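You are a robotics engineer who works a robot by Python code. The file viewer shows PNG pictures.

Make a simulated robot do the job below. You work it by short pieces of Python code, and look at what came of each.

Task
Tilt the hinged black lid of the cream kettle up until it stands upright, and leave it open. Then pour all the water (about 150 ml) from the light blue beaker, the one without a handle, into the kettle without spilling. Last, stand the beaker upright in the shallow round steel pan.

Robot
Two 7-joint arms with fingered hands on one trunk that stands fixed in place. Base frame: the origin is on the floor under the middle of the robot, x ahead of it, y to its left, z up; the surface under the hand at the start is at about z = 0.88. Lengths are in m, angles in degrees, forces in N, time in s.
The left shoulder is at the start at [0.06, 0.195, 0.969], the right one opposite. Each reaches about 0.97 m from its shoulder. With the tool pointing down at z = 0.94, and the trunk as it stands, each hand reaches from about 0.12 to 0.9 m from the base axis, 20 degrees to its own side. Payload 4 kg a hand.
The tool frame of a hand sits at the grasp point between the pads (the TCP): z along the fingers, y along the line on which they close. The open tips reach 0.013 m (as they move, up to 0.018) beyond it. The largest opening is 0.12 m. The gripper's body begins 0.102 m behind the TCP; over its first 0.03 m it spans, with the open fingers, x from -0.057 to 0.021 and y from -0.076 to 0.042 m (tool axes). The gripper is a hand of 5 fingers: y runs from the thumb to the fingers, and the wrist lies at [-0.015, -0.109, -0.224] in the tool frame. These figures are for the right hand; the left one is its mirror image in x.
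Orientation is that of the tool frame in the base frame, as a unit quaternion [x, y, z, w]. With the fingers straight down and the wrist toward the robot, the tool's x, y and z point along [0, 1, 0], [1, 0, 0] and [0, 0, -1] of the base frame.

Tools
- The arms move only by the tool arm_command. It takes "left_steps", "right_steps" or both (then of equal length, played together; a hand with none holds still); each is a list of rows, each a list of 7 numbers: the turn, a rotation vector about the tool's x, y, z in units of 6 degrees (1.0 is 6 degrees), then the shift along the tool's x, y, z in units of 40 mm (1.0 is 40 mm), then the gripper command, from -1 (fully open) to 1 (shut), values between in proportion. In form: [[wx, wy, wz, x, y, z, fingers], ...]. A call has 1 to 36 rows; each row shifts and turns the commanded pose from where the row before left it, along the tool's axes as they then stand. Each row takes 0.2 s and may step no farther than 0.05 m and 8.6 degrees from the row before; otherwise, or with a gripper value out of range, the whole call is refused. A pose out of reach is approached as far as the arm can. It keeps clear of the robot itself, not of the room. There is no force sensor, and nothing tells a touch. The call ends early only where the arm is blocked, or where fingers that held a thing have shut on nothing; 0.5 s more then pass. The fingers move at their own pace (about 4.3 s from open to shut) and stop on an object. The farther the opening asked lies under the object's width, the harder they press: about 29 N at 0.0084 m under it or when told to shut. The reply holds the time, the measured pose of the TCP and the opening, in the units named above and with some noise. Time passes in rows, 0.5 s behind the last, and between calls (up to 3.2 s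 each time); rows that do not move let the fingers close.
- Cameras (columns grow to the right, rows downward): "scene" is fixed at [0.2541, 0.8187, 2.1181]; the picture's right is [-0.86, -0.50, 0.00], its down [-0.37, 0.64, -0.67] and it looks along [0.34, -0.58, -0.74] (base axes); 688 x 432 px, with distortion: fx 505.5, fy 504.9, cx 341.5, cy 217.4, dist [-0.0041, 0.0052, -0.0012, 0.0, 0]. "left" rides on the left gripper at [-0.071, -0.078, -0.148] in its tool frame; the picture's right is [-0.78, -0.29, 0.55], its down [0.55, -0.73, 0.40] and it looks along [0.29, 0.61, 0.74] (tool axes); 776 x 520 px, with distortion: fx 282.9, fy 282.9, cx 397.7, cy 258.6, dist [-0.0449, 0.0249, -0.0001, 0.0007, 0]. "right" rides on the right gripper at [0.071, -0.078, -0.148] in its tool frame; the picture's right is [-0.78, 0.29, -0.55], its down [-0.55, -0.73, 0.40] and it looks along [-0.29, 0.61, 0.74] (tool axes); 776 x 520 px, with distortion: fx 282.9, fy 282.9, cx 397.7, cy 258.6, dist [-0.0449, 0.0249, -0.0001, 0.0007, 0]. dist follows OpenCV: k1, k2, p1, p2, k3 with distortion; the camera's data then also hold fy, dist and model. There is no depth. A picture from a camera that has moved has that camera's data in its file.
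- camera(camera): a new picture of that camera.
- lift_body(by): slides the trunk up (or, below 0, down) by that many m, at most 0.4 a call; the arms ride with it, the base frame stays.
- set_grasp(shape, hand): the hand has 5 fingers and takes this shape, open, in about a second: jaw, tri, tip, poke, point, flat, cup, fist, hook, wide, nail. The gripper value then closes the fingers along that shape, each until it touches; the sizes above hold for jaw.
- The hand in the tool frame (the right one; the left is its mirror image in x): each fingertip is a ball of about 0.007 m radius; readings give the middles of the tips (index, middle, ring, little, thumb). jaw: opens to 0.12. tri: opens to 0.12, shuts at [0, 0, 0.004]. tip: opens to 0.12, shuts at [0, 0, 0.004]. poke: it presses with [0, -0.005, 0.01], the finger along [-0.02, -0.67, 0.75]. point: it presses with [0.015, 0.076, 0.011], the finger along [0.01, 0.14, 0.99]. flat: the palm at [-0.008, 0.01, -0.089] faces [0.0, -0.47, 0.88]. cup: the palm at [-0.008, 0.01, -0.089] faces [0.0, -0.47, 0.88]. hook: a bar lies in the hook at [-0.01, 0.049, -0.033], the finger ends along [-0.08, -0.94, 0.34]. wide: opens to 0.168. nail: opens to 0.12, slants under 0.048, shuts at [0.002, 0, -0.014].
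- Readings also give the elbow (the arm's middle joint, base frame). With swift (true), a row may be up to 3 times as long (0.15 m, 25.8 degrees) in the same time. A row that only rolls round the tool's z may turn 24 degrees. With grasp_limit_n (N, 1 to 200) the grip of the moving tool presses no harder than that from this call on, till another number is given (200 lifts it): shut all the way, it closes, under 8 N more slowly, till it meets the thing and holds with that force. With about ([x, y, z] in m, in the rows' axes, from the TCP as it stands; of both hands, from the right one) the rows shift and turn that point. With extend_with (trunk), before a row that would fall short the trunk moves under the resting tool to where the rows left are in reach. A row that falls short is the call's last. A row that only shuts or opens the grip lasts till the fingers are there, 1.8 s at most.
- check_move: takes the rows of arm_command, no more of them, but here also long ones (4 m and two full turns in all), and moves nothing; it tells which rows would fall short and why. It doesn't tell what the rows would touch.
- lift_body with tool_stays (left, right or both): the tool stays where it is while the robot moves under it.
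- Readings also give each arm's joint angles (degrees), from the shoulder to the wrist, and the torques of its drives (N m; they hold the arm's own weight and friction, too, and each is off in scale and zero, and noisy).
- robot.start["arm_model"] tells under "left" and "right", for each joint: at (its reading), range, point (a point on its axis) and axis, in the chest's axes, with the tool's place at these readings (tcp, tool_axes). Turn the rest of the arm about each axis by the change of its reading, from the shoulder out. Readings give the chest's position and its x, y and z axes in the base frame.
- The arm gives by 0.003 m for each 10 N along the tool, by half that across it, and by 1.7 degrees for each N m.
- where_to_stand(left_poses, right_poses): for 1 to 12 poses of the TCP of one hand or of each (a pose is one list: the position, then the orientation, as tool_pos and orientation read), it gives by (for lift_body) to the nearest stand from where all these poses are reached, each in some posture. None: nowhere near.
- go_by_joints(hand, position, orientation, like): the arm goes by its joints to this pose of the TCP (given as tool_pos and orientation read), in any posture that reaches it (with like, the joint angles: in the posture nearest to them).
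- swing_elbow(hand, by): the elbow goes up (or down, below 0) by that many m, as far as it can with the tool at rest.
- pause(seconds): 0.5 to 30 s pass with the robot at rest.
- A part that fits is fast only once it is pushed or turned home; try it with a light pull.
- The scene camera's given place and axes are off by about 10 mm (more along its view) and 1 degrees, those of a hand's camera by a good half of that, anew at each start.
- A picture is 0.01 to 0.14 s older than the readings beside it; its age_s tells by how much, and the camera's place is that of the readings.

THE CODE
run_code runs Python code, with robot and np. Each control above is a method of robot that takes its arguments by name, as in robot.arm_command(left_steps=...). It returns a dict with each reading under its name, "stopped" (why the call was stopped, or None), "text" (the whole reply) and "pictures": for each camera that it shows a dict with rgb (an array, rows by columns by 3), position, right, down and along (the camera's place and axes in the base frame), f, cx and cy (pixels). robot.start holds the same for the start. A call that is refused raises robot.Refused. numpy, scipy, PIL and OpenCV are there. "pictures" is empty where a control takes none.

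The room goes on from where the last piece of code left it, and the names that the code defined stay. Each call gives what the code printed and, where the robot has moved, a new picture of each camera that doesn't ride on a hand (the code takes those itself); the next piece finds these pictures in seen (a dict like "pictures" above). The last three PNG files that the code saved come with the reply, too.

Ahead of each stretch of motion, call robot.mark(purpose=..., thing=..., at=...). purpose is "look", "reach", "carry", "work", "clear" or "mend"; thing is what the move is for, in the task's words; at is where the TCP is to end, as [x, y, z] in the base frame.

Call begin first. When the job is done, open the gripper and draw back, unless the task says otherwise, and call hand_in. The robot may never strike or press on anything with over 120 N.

Request:
begin()

```text
The code runs in /workdir/runs/start0.
t: 0.0
left_tool_pos: [0.4597, 0.1692, 1.3884]
left_orientation: [0.707, 0.707, 0.0, -0.001]
left_width: 0.1197
left_shape: jaw
left_fingertips: [[-0.0061, 0.0661, 0.0048], [0.0102, 0.067, 0.0047], [0.0282, 0.068, 0.0005], [0.0433, 0.0692, -0.0185], [0.0003, -0.0664, 0.0026]]
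left_joint angles: [-34.8, 13.9, 18.5, 42.0, -46.8, 106.2, 24.2]
left_joint torques: [-3.99, -8.02, 2.3, -3.62, -1.06, -0.83, 0.03]
left_elbow: [0.1495, 0.2368, 1.3069]
right_tool_pos: [0.4567, -0.1786, 1.4045]
right_orientation: [0.707, 0.708, 0.0, 0.0]
right_width: 0.1199
right_shape: jaw
right_fingertips: [[0.0057, 0.0666, 0.0046], [-0.0119, 0.0673, 0.0052], [-0.0278, 0.0672, 0.0002], [-0.0429, 0.0688, -0.0178], [0.0003, -0.0669, 0.0022]]
right_joint angles: [-36.3, 20.1, 23.2, 28.3, -54.5, 112.7, 19.2]
right_joint torques: [-3.69, -8.31, 1.48, -2.76, -0.78, -0.88, 0.1]
right_elbow: [0.176, -0.2075, 1.3068]
trunk travel left (down, up): [-0.391, 0.199]
chest position: [0.0011, 0.0003, 0.9688]
chest axes: [[1.0, 0.0, -0.0012], [0.0, 1.0, 0.0], [0.0012, 0.0, 1.0]]
at 0 s; pictures: scene
```

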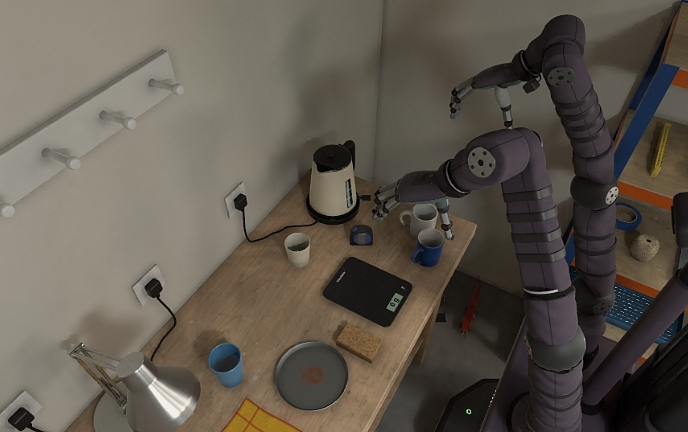

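```python
from PIL import Image
import cv2, json
print(robot.start.keys())
print(robot.start['arm_model'])
P={}
for c in ['scene','left','right']:
    r=robot.camera(camera=c)
    P[c]=r['pictures'][c]
    print({k:v for k,v in P[c].items() if k!='rgb'})
    im=Image.fromarray(P[c]['rgb']); im.resize((im.width*2,im.height*2),Image.LANCZOS).save(c+'.png')
print(r['text'])
```

```text
dict_keys(['stopped', 'text', 't', 'left_tool_pos', 'left_orientation', 'left_width', 'left_shape', 'left_fingertips', 'left_joint angles', 'left_joint torques', 'left_elbow', 'right_tool_pos', 'right_orientation', 'right_width', 'right_shape', 'right_fingertips', 'right_joint angles', 'right_joint torques', 'right_elbow', 'trunk travel left (down, up)', 'chest position', 'chest axes', 'pictures', 'arm_model'])
{'left': {'at': [-34.77, 13.89, 18.49, 41.96, -46.82, 106.21, 24.21], 'range': [[-129.0, 129.0], [-84.0, 118.0], [-147.0, 147.0], [2.0, 147.0], [-164.0, 164.0], [-115.0, 115.0], [-172.0, 172.0]], 'point': [[0.059, 0.1376, -0.1558], [0.0588, 0.1946, 0.0004], [0.0795, 0.2162, 0.1017], [0.1495, 0.2358, 0.3404], [0.1984, 0.2192, 0.4479], [0.3472, 0.1837, 0.6446], [0.3894, 0.1837, 0.5887]], 'axis': [[-0.0012, 0.3429, 0.9394], [0.5707, 0.7716, -0.2809], [-0.196, -0.2042, -0.9591], [0.7941, 0.5407, -0.2775], [-0.5304, 0.3937, -0.7508], [0.327, 0.9121, 0.2473], [-0.603, -0.0001, 0.7978]], 'slides': [False, False, False, False, False, False, False], 'tcp': [0.4561, 0.1687, 0.421], 'tool_axes': [[-0.0001, 1.0, 0.0], [1.0, 0.0001, 0.0015], [0.0015, 0.0, -1.0]]}, 'right': {'at': [-36.25, 20.12, 23.2, 28.25, -54.53, 112.68, 19.24], 'range': [[-129.0, 129.0], [-84.0, 118.0], [-147.0, 147.0], [2.0, 147.0], [-164.0, 164.0], [-115.0, 115.0], [-172.0, 172.0]], 'point': [[0.059, -0.1377, -0.1558], [0.0588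, -0.1947, 0.0003], [0.088, -0.2085, 0.101], [0.1735, -0.2074, 0.3353], [0.2155, -0.2048, 0.447], [0.3438, -0.1929, 0.6602], [0.386, -0.1929, 0.6044]], 'axis': [[0.0012, 0.3429, -0.9394], [-0.5917, 0.7575, 0.2758], [0.2762, -0.131, 0.9522], [-0.8422, 0.4443, 0.3054], [0.4625, 0.3041, 0.8329], [-0.263, 0.9441, -0.1987], [0.603, 0.0001, -0.7978]], 'slides': [False, False, False, False, False, False, False], 'tcp': [0.4527, -0.1779, 0.4367], 'tool_axes': [[-0.0001, 1.0, 0.0], [1.0, 0.0001, 0.0015], [0.0015, 0.0, -1.0]]}}
{'position': array([0.2541, 0.8187, 2.1181]), 'right': array([-0.8637, -0.5039,  0.    ]), 'down': array([-0.3744,  0.6417, -0.6693]), 'along': array([ 0.3373, -0.5781, -0.743 ]), 'f': 505.5, 'cx': 341.5, 'cy': 217.4, 'fy': 504.9, 'dist': array([-0.0041,  0.0052, -0.0012,  0.    ,  0.    ]), 'model': 'radial', 'age_s': 0.019}
{'position': array([0.3821, 0.0985, 1.5356]), 'right': array([-0.2922, -0.7841, -0.5475]), 'down': array([-0.7348,  0.5505, -0.3962]), 'along': array([ 0.6121,  0.2865, -0.7371]), 'f': 282.9, 'cx': 397.7, 'cy': 258.6, 'fy': 282.9, 'dist': array([-0.0449,  0.0249, -0.0001,  0.0007,  0.    ]), 'model': 'radial', 'age_s': 0.038}
{'position': array([ 0.3787, -0.1073,  1.552 ]), 'right': array([ 0.2909, -0.7845,  0.5478]), 'down': array([-0.7347, -0.5499, -0.3972]), 'along': array([ 0.6128, -0.2869, -0.7363]), 'f': 282.9, 'cx': 397.7, 'cy': 258.6, 'fy': 282.9, 'dist': array([-0.0449,  0.0249, -0.0001,  0.0007,  0.    ]), 'model': 'radial', 'age_s': 0.021}
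taken
at 0 s; pictures: scene.png, left.png, right.png
```

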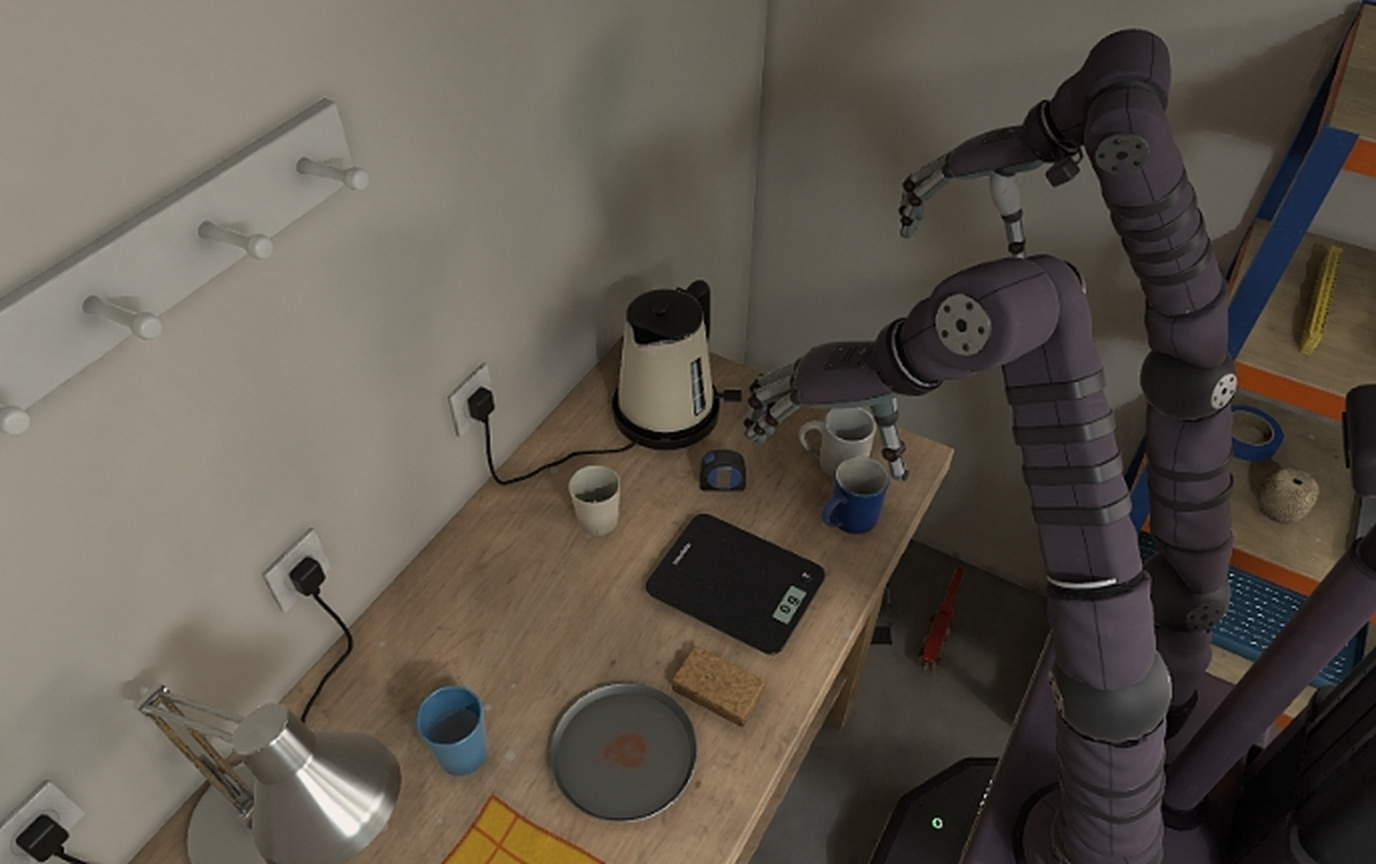

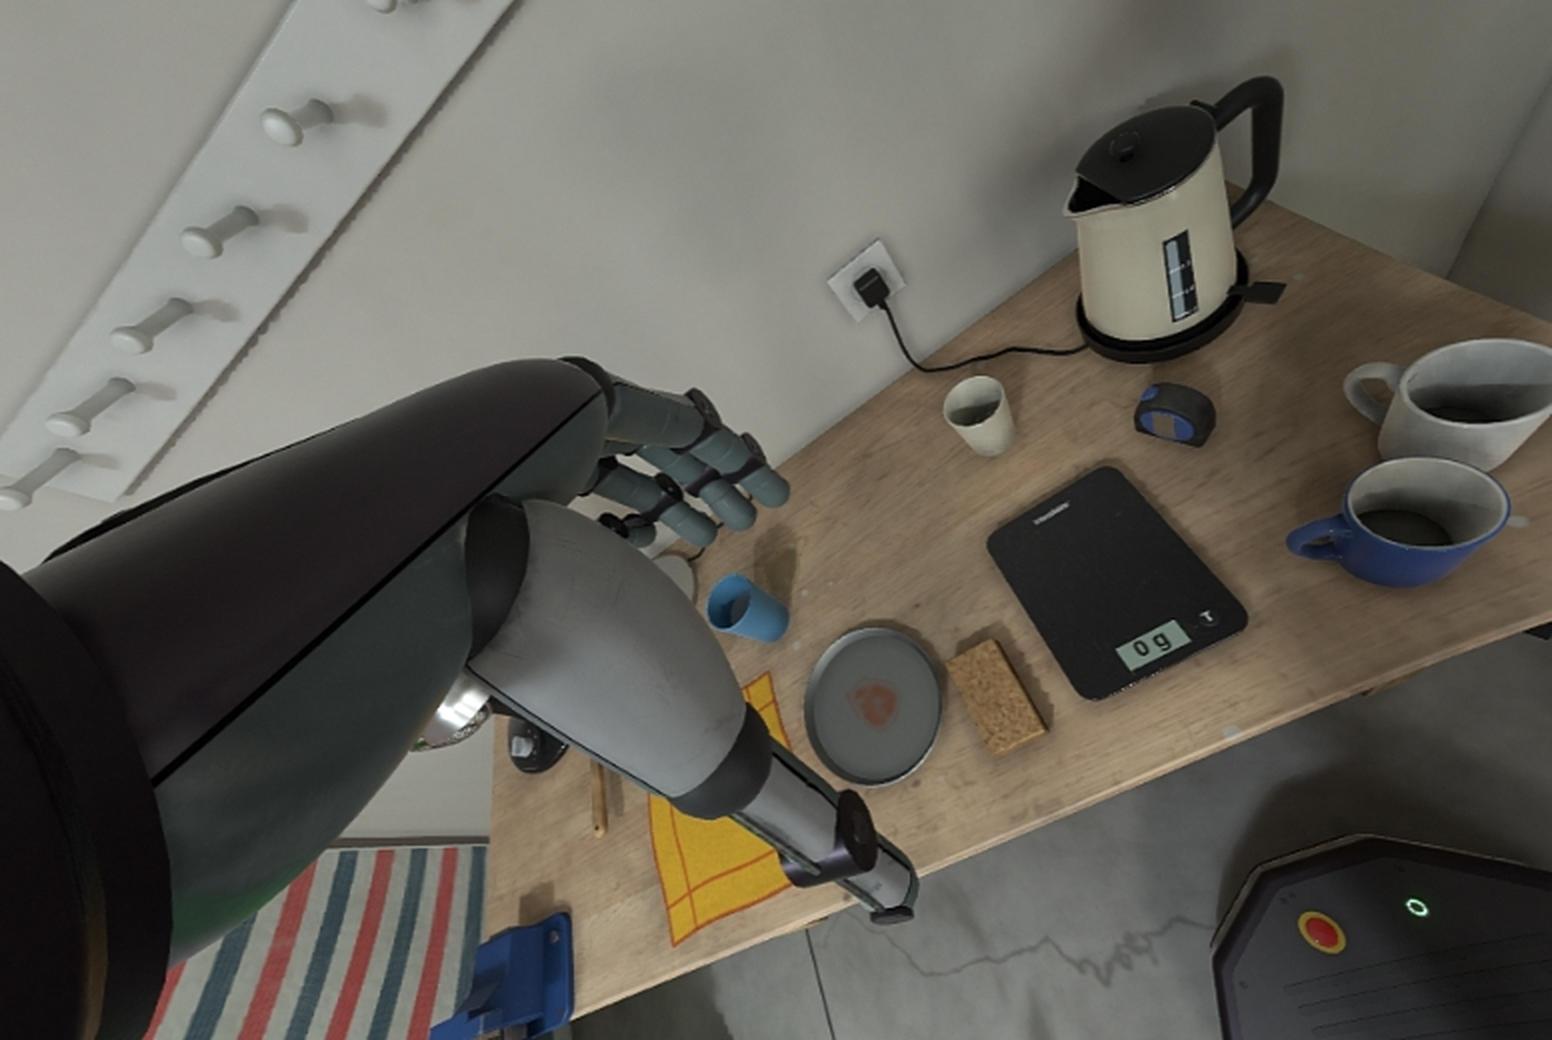

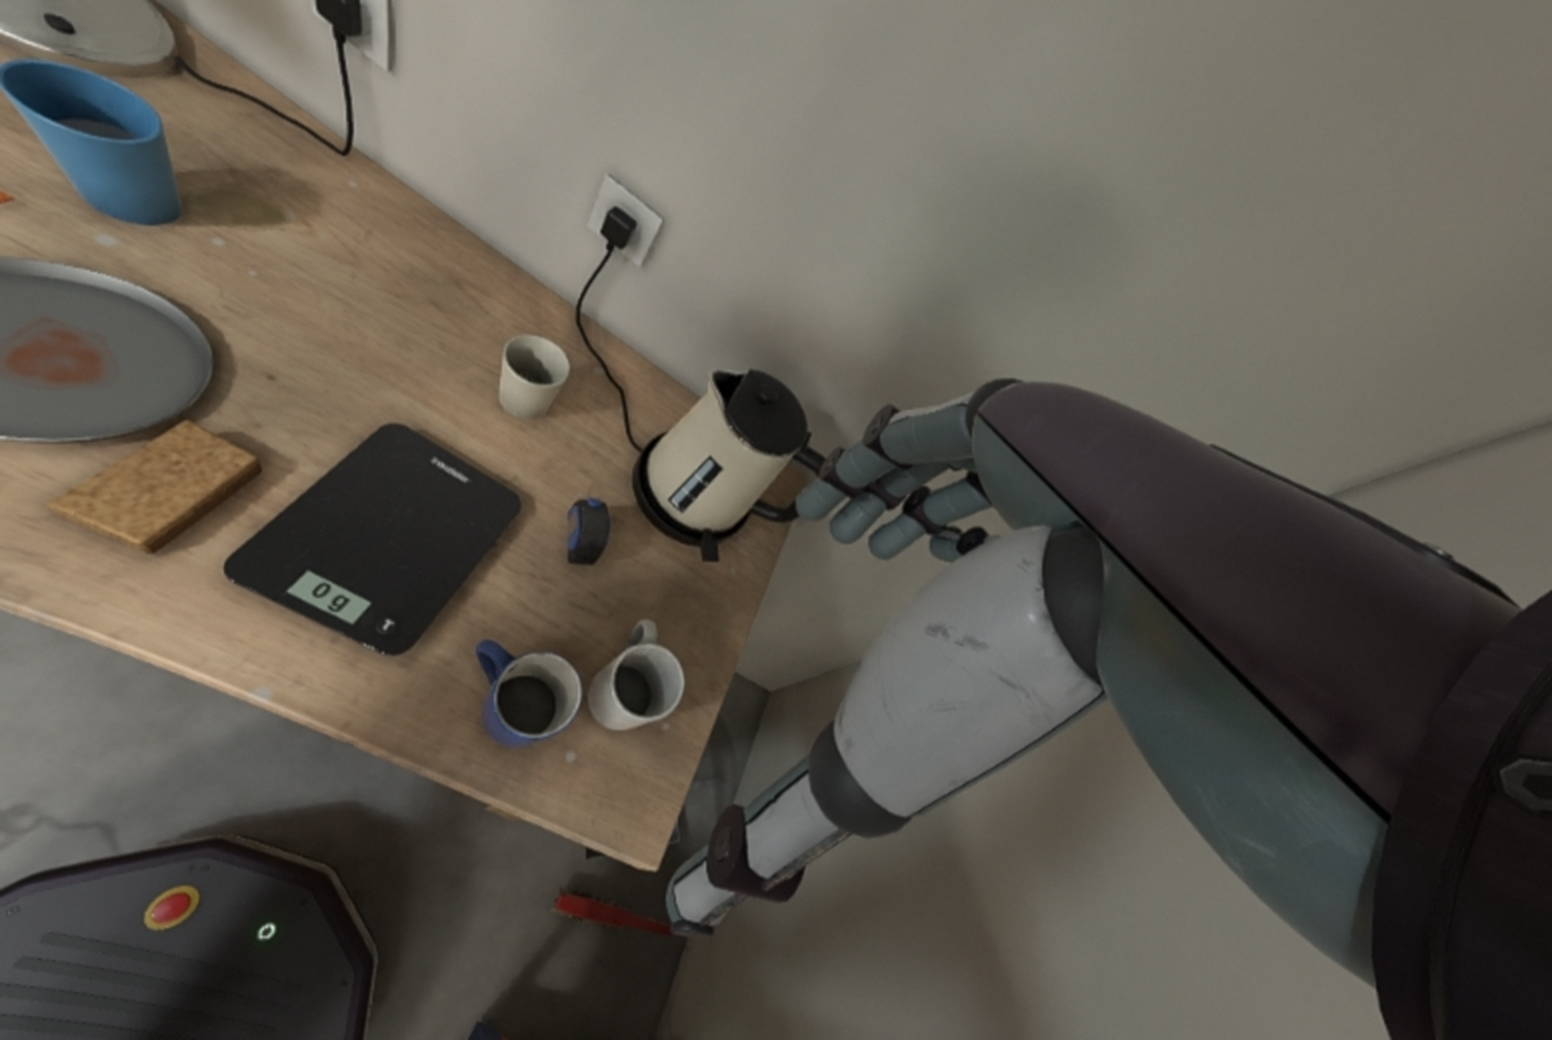

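```python
from scipy.spatial.transform import Rotation as Rot
from scipy.optimize import least_squares
np.set_printoptions(precision=4,suppress=True,linewidth=150)
def snap(c,n=6):
    ims=[]
    for i in range(n):
        p=robot.camera(camera=c)['pictures'][c]; ims.append(p['rgb'].astype(float))
    p=dict(p); p['rgb']=np.mean(ims,0).round().astype(np.uint8); return p
def K(p): return np.array([[p['f'],0,p['cx']],[0,p.get('fy',p['f']),p['cy']],[0,0,1]])
def Rc(p): return np.array([p['right'],p['down'],p['along']]).T
def ray(p,uv):
    n=cv2.undistortPointsIter(np.array([[uv]],float),K(p),np.array(p['dist'],float),None,None,(3,100,1e-9))[0,0]
    d=Rc(p)@np.array([n[0],n[1],1]); return np.array(p['position']),d/np.linalg.norm(d)
def proj(p,X):
    X=np.atleast_2d(np.array(X,float)); Xc=(X-p['position'])@Rc(p)
    return cv2.projectPoints(Xc,np.zeros(3),np.zeros(3),K(p),np.array(p['dist'],float))[0][:,0]
def onz(p,uv,z):
    o,d=ray(p,uv); return o+d*(z-o[2])/d[2]
def tri(obs):
    A=np.zeros((3,3));b=np.zeros(3)
    for p,uv in obs:
        o,d=ray(p,uv);M=np.eye(3)-np.outer(d,d);A+=M;b+=M@o
    X=np.linalg.solve(A,b)
    return X,[ (proj(p,X)[0]-uv).round(1).tolist() for p,uv in obs]
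def crop(p,box,s,name,gamma=0.7,curves=[],grid=True):
    x0,y0,x1,y1=box
    im=(255*(p['rgb'][y0:y1,x0:x1]/255.)**gamma).astype(np.uint8)
    im=cv2.resize(im,None,fx=s,fy=s,interpolation=cv2.INTER_CUBIC)
    f=lambda u,v:(int(round((u-x0+.5)*s-.5)),int(round((v-y0+.5)*s-.5)))
    if grid:
        st=10 if s>=5 else 50 if s<3 else 20
        for u in range((x0//st+1)*st,x1,st):
            a=f(u,y0)[0]; cv2.line(im,(a,0),(a,8),(255,255,0),1); cv2.putText(im,str(u),(a-12,20),0,0.38,(255,255,0),1)
        for v in range((y0//st+1)*st,y1,st):
            a=f(x0,v)[1]; cv2.line(im,(0,a),(8,a),(255,255,0),1); cv2.putText(im,str(v),(10,a+4),0,0.38,(255,255,0),1)
    cols=[(255,0,0),(0,255,0),(0,160,255),(255,0,255),(255,255,0),(0,255,255)]
    for i,C in enumerate(curves):
        for uv in proj(p,C):
            if np.all(np.abs(uv)<5000): cv2.circle(im,f(*uv),1 if len(np.atleast_2d(C))>6 else 3,cols[i%6],-1)
    if name: Image.fromarray(im).save(name)
    return im
P0={c:snap(c) for c in ['scene','left','right']}
crop(P0['scene'],(290,125,390,235),9,'a.png',0.55)
crop(P0['left'],(515,25,665,190),6,'b.png',0.55)
crop(P0['right'],(305,170,425,290),8,'c.png',0.55);
```

```text
at 0 s; pictures: a.png, b.png, c.png
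```

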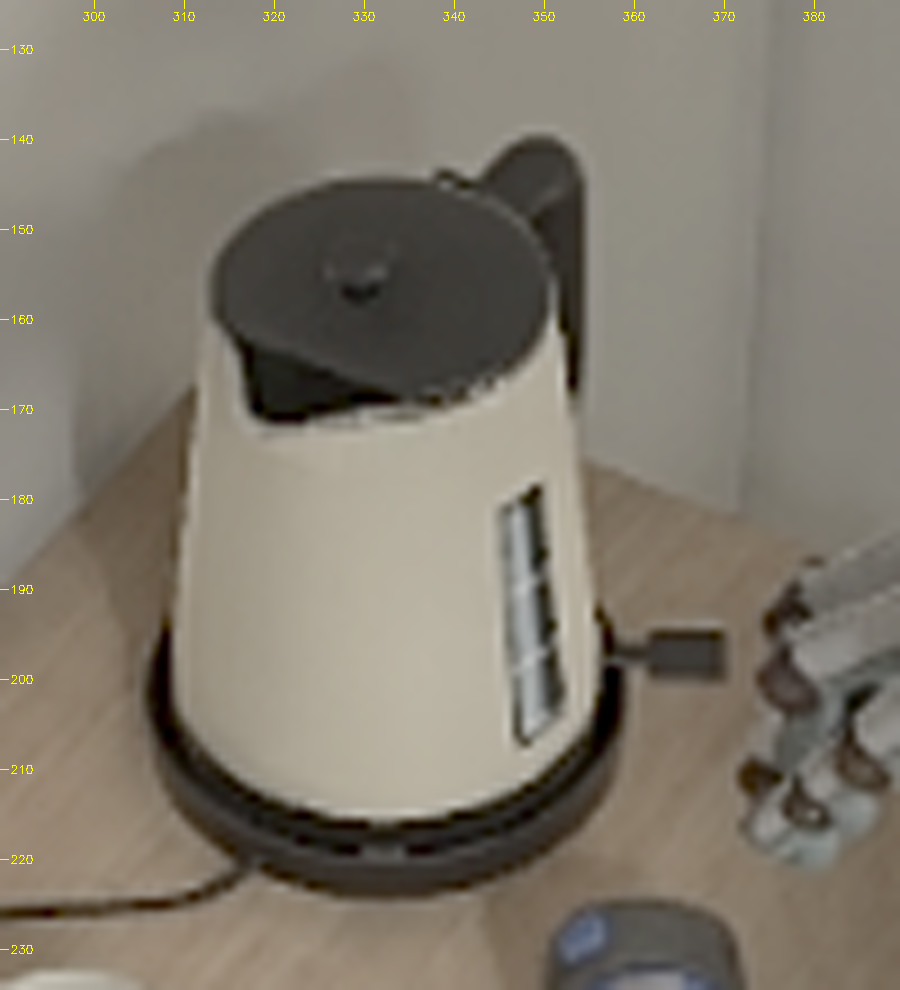

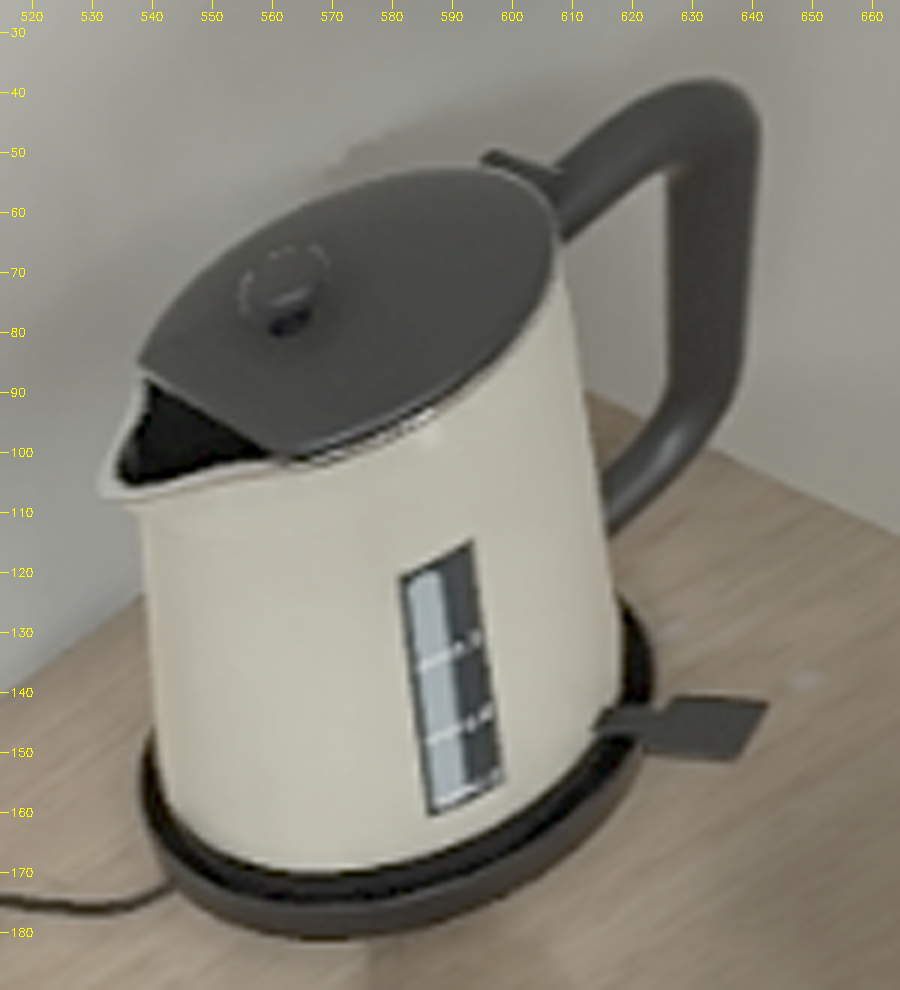

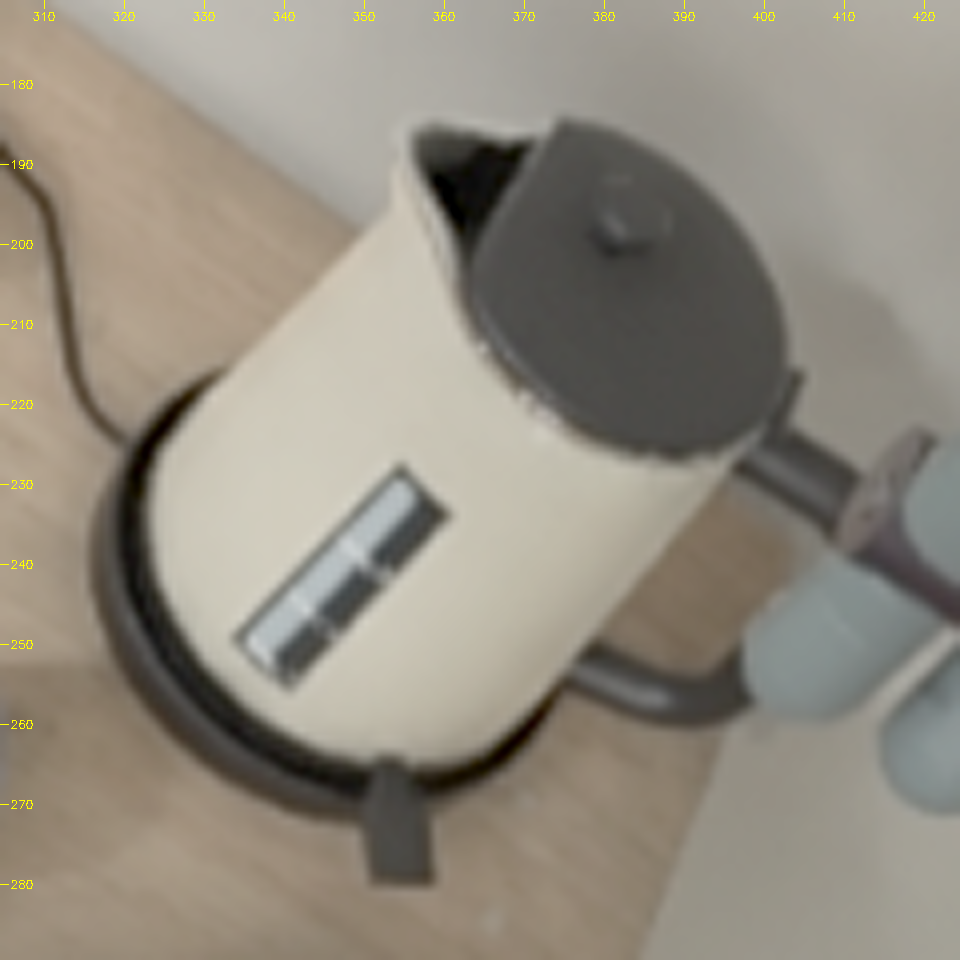

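```python
crop(P0['scene'],(190,215,490,432),5,'a.png',0.7)
crop(P0['left'],(330,170,650,420),5,'b.png',0.7)
crop(P0['right'],(0,0,350,350),4,'c.png',0.7);
S,L,R=P0['scene'],P0['left'],P0['right']
print('knob',tri([(S,(329.4,153.8)),(L,(562,71.7)),(R,(383.7,195.8))]))
print('hinge end',tri([(S,(338.5,144.3)),(L,(596,50.8)),(R,(404,216))]))
print('spout',tri([(S,(317.5,172)),(L,(531.8,106.5)),(R,(355,184.8))]))
```

```text
knob (array([ 0.8858, -0.1918,  1.1008]), [[0.2, -2.8], [-2.1, 4.9], [-0.1, 0.6]])
hinge end (array([ 0.8959, -0.2651,  1.0809]), [[0.4, -2.5], [-2.7, 5.5], [0.2, 0.3]])
spout (array([ 0.8884, -0.1246,  1.074 ]), [[0.1, -2.0], [-1.1, 3.9], [0.6, 0.1]])
at 0 s; pictures: a.png, b.png, c.png
```

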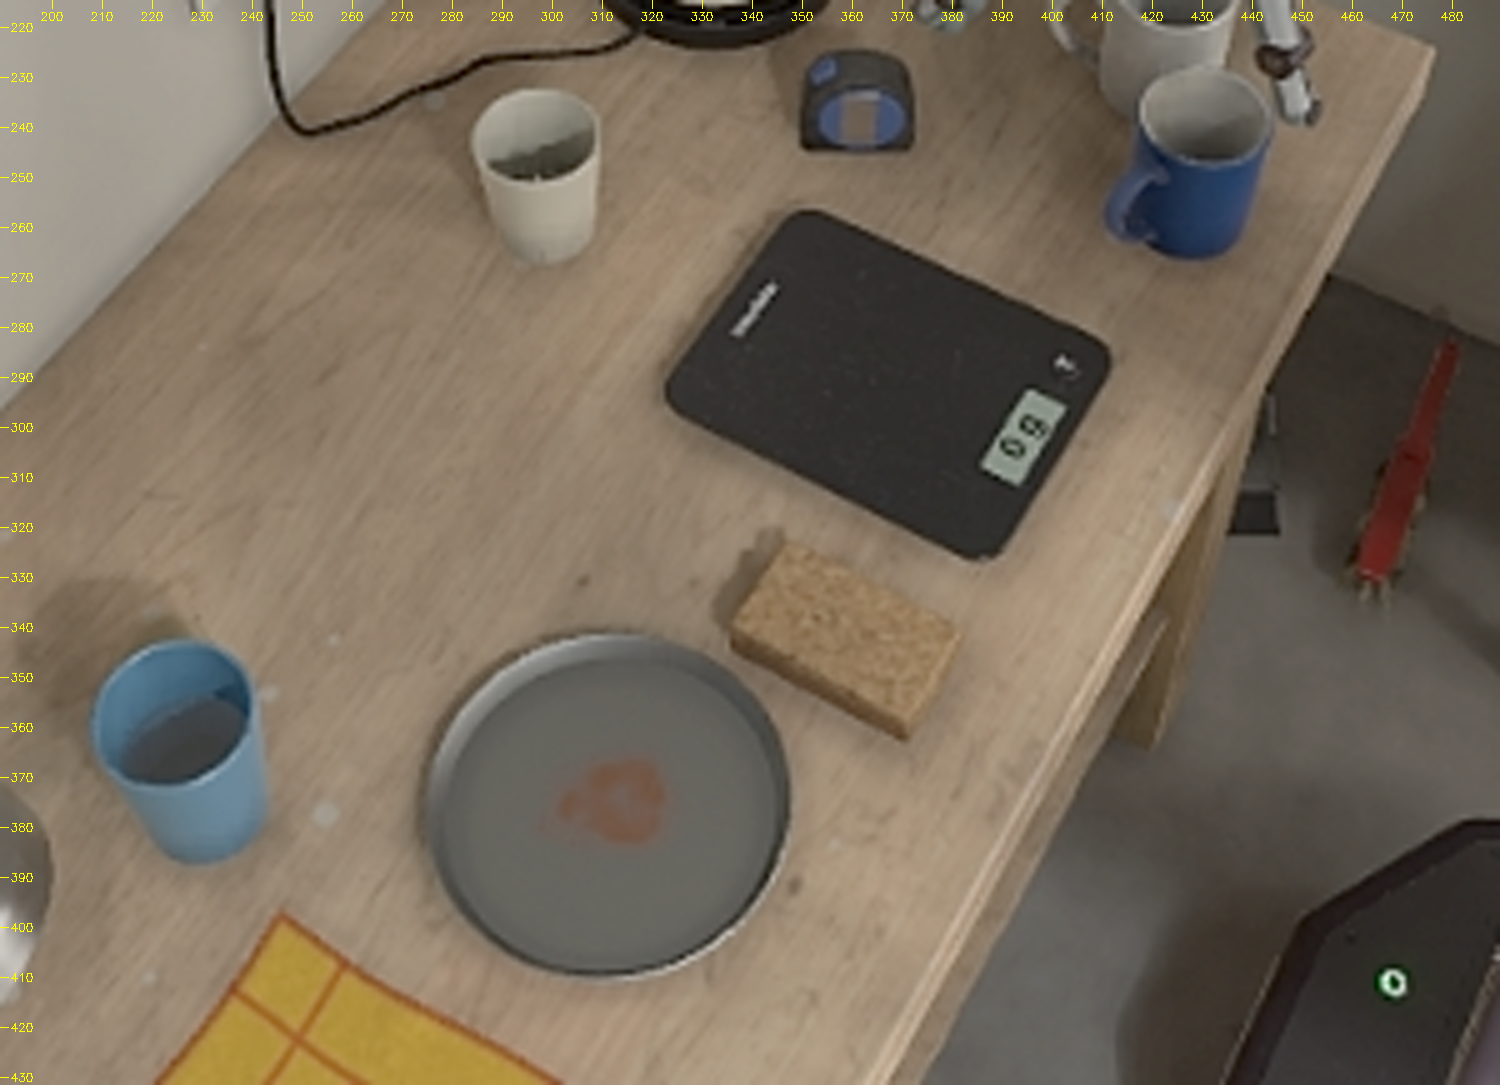

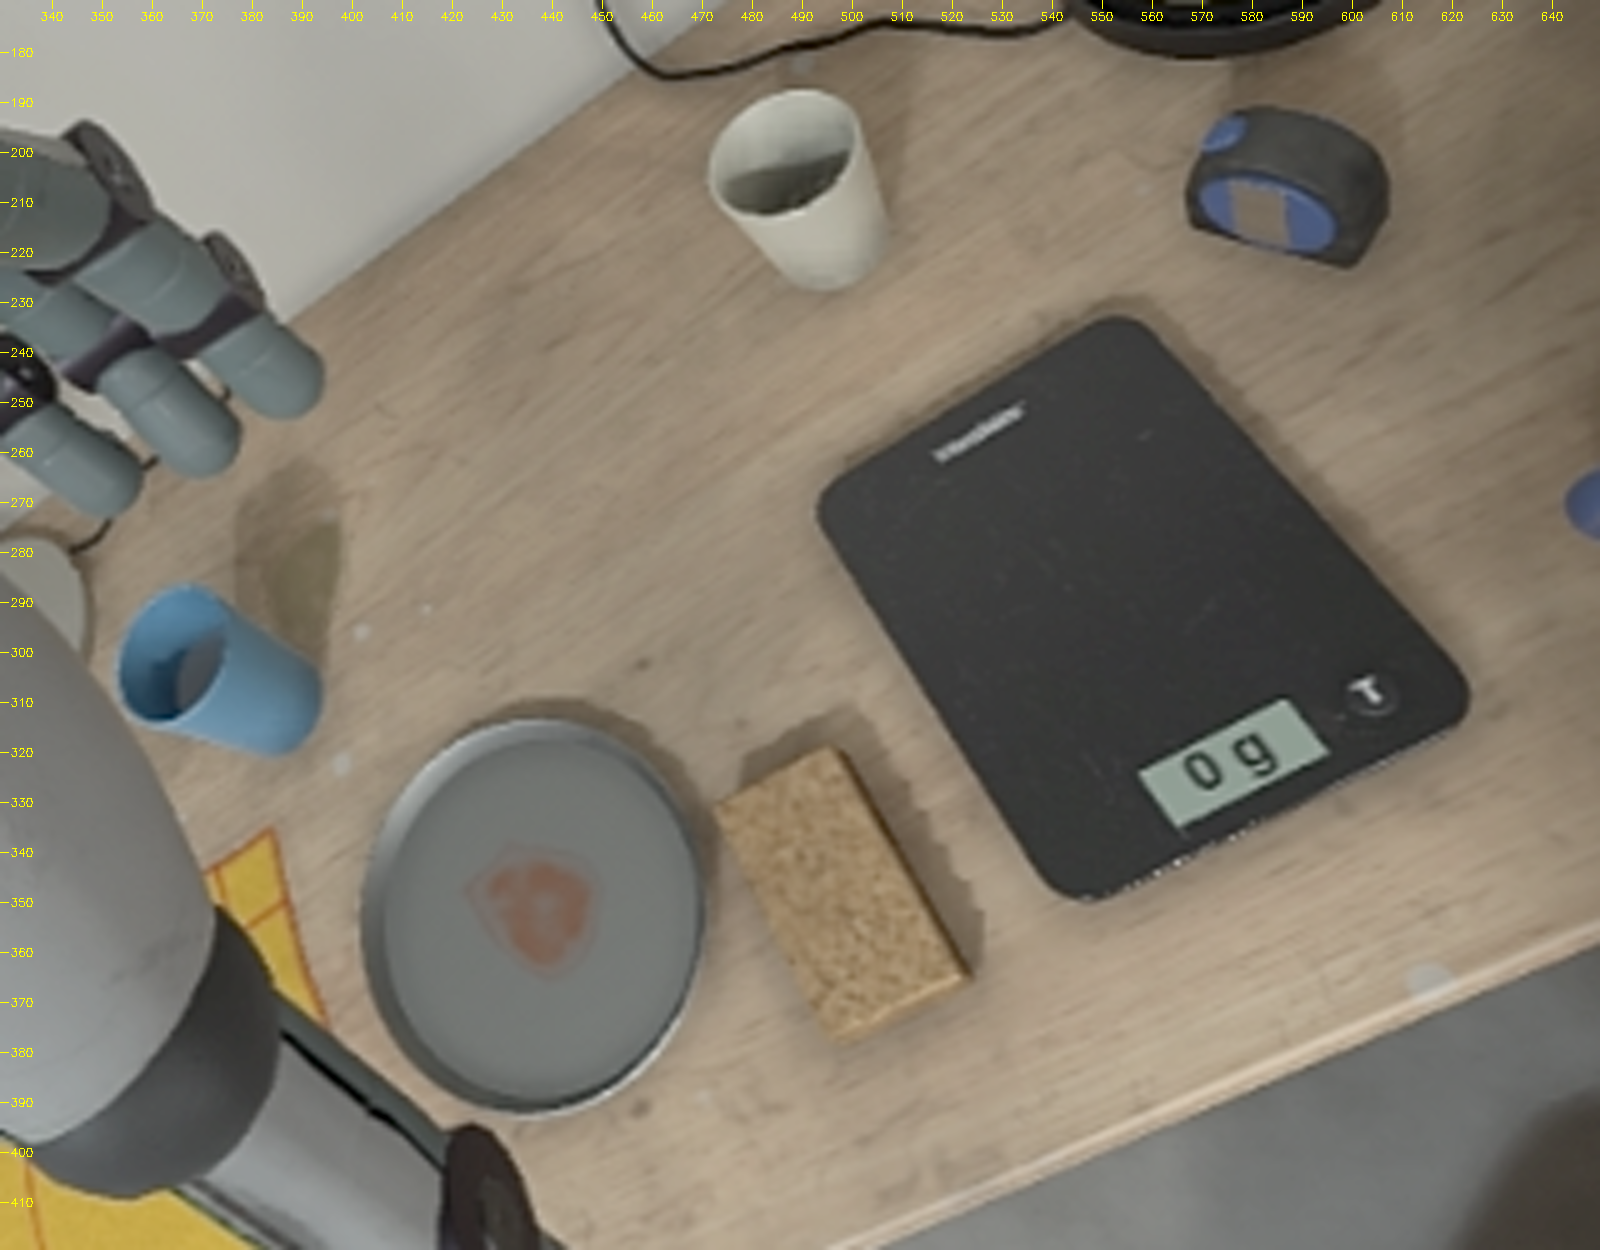

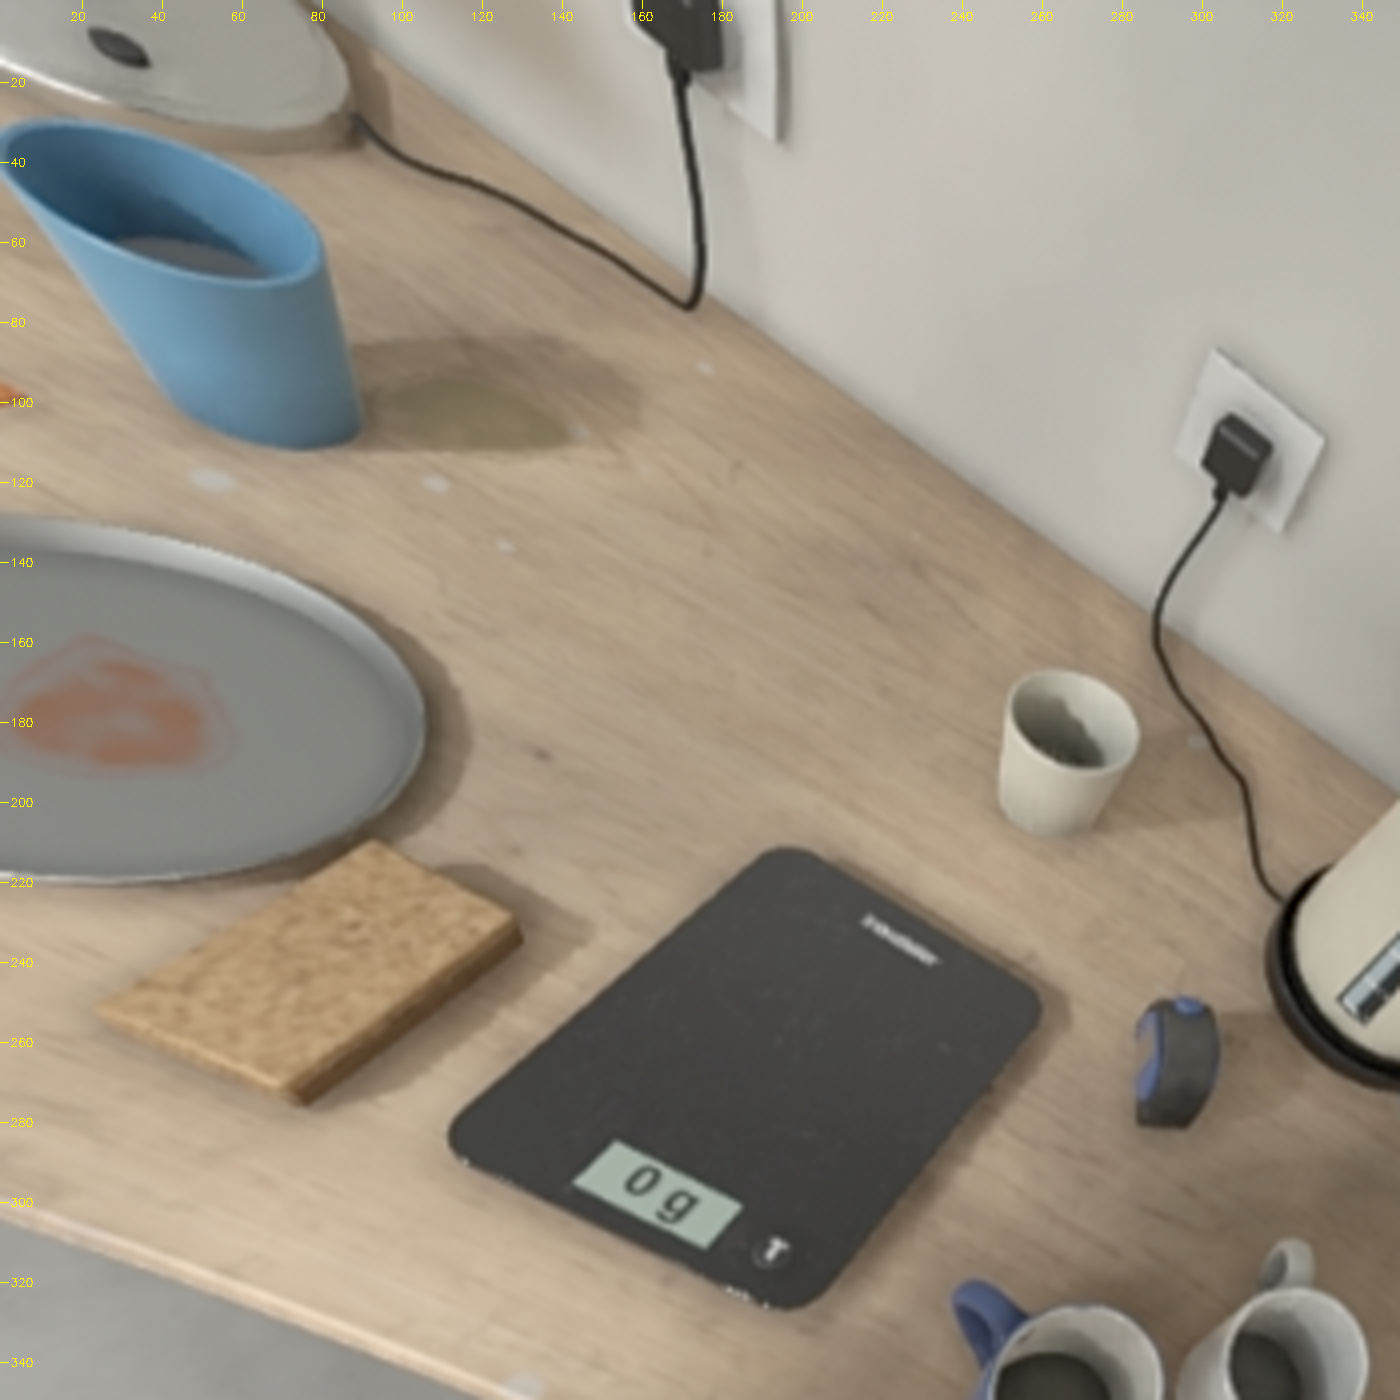

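```python
st=robot.start
def T(rd,h): return np.array(rd[h+'_tool_pos']),Rot.from_quat(rd[h+'_orientation']).as_matrix()
def tips(rd,h):
    p,Rm=T(rd,h); return p+np.array(rd[h+'_fingertips'])@Rm.T
crop(S,(360,70,530,250),7,'a.png',0.7,[tips(st,'left'),tips(st,'right')])
crop(L,(290,200,480,480),5,'b.png',0.7,[tips(st,'left')])
crop(R,(320,200,510,480),5,'c.png',0.7,[tips(st,'right')]);
```

```text
at 0 s; pictures: a.png, b.png, c.png
```

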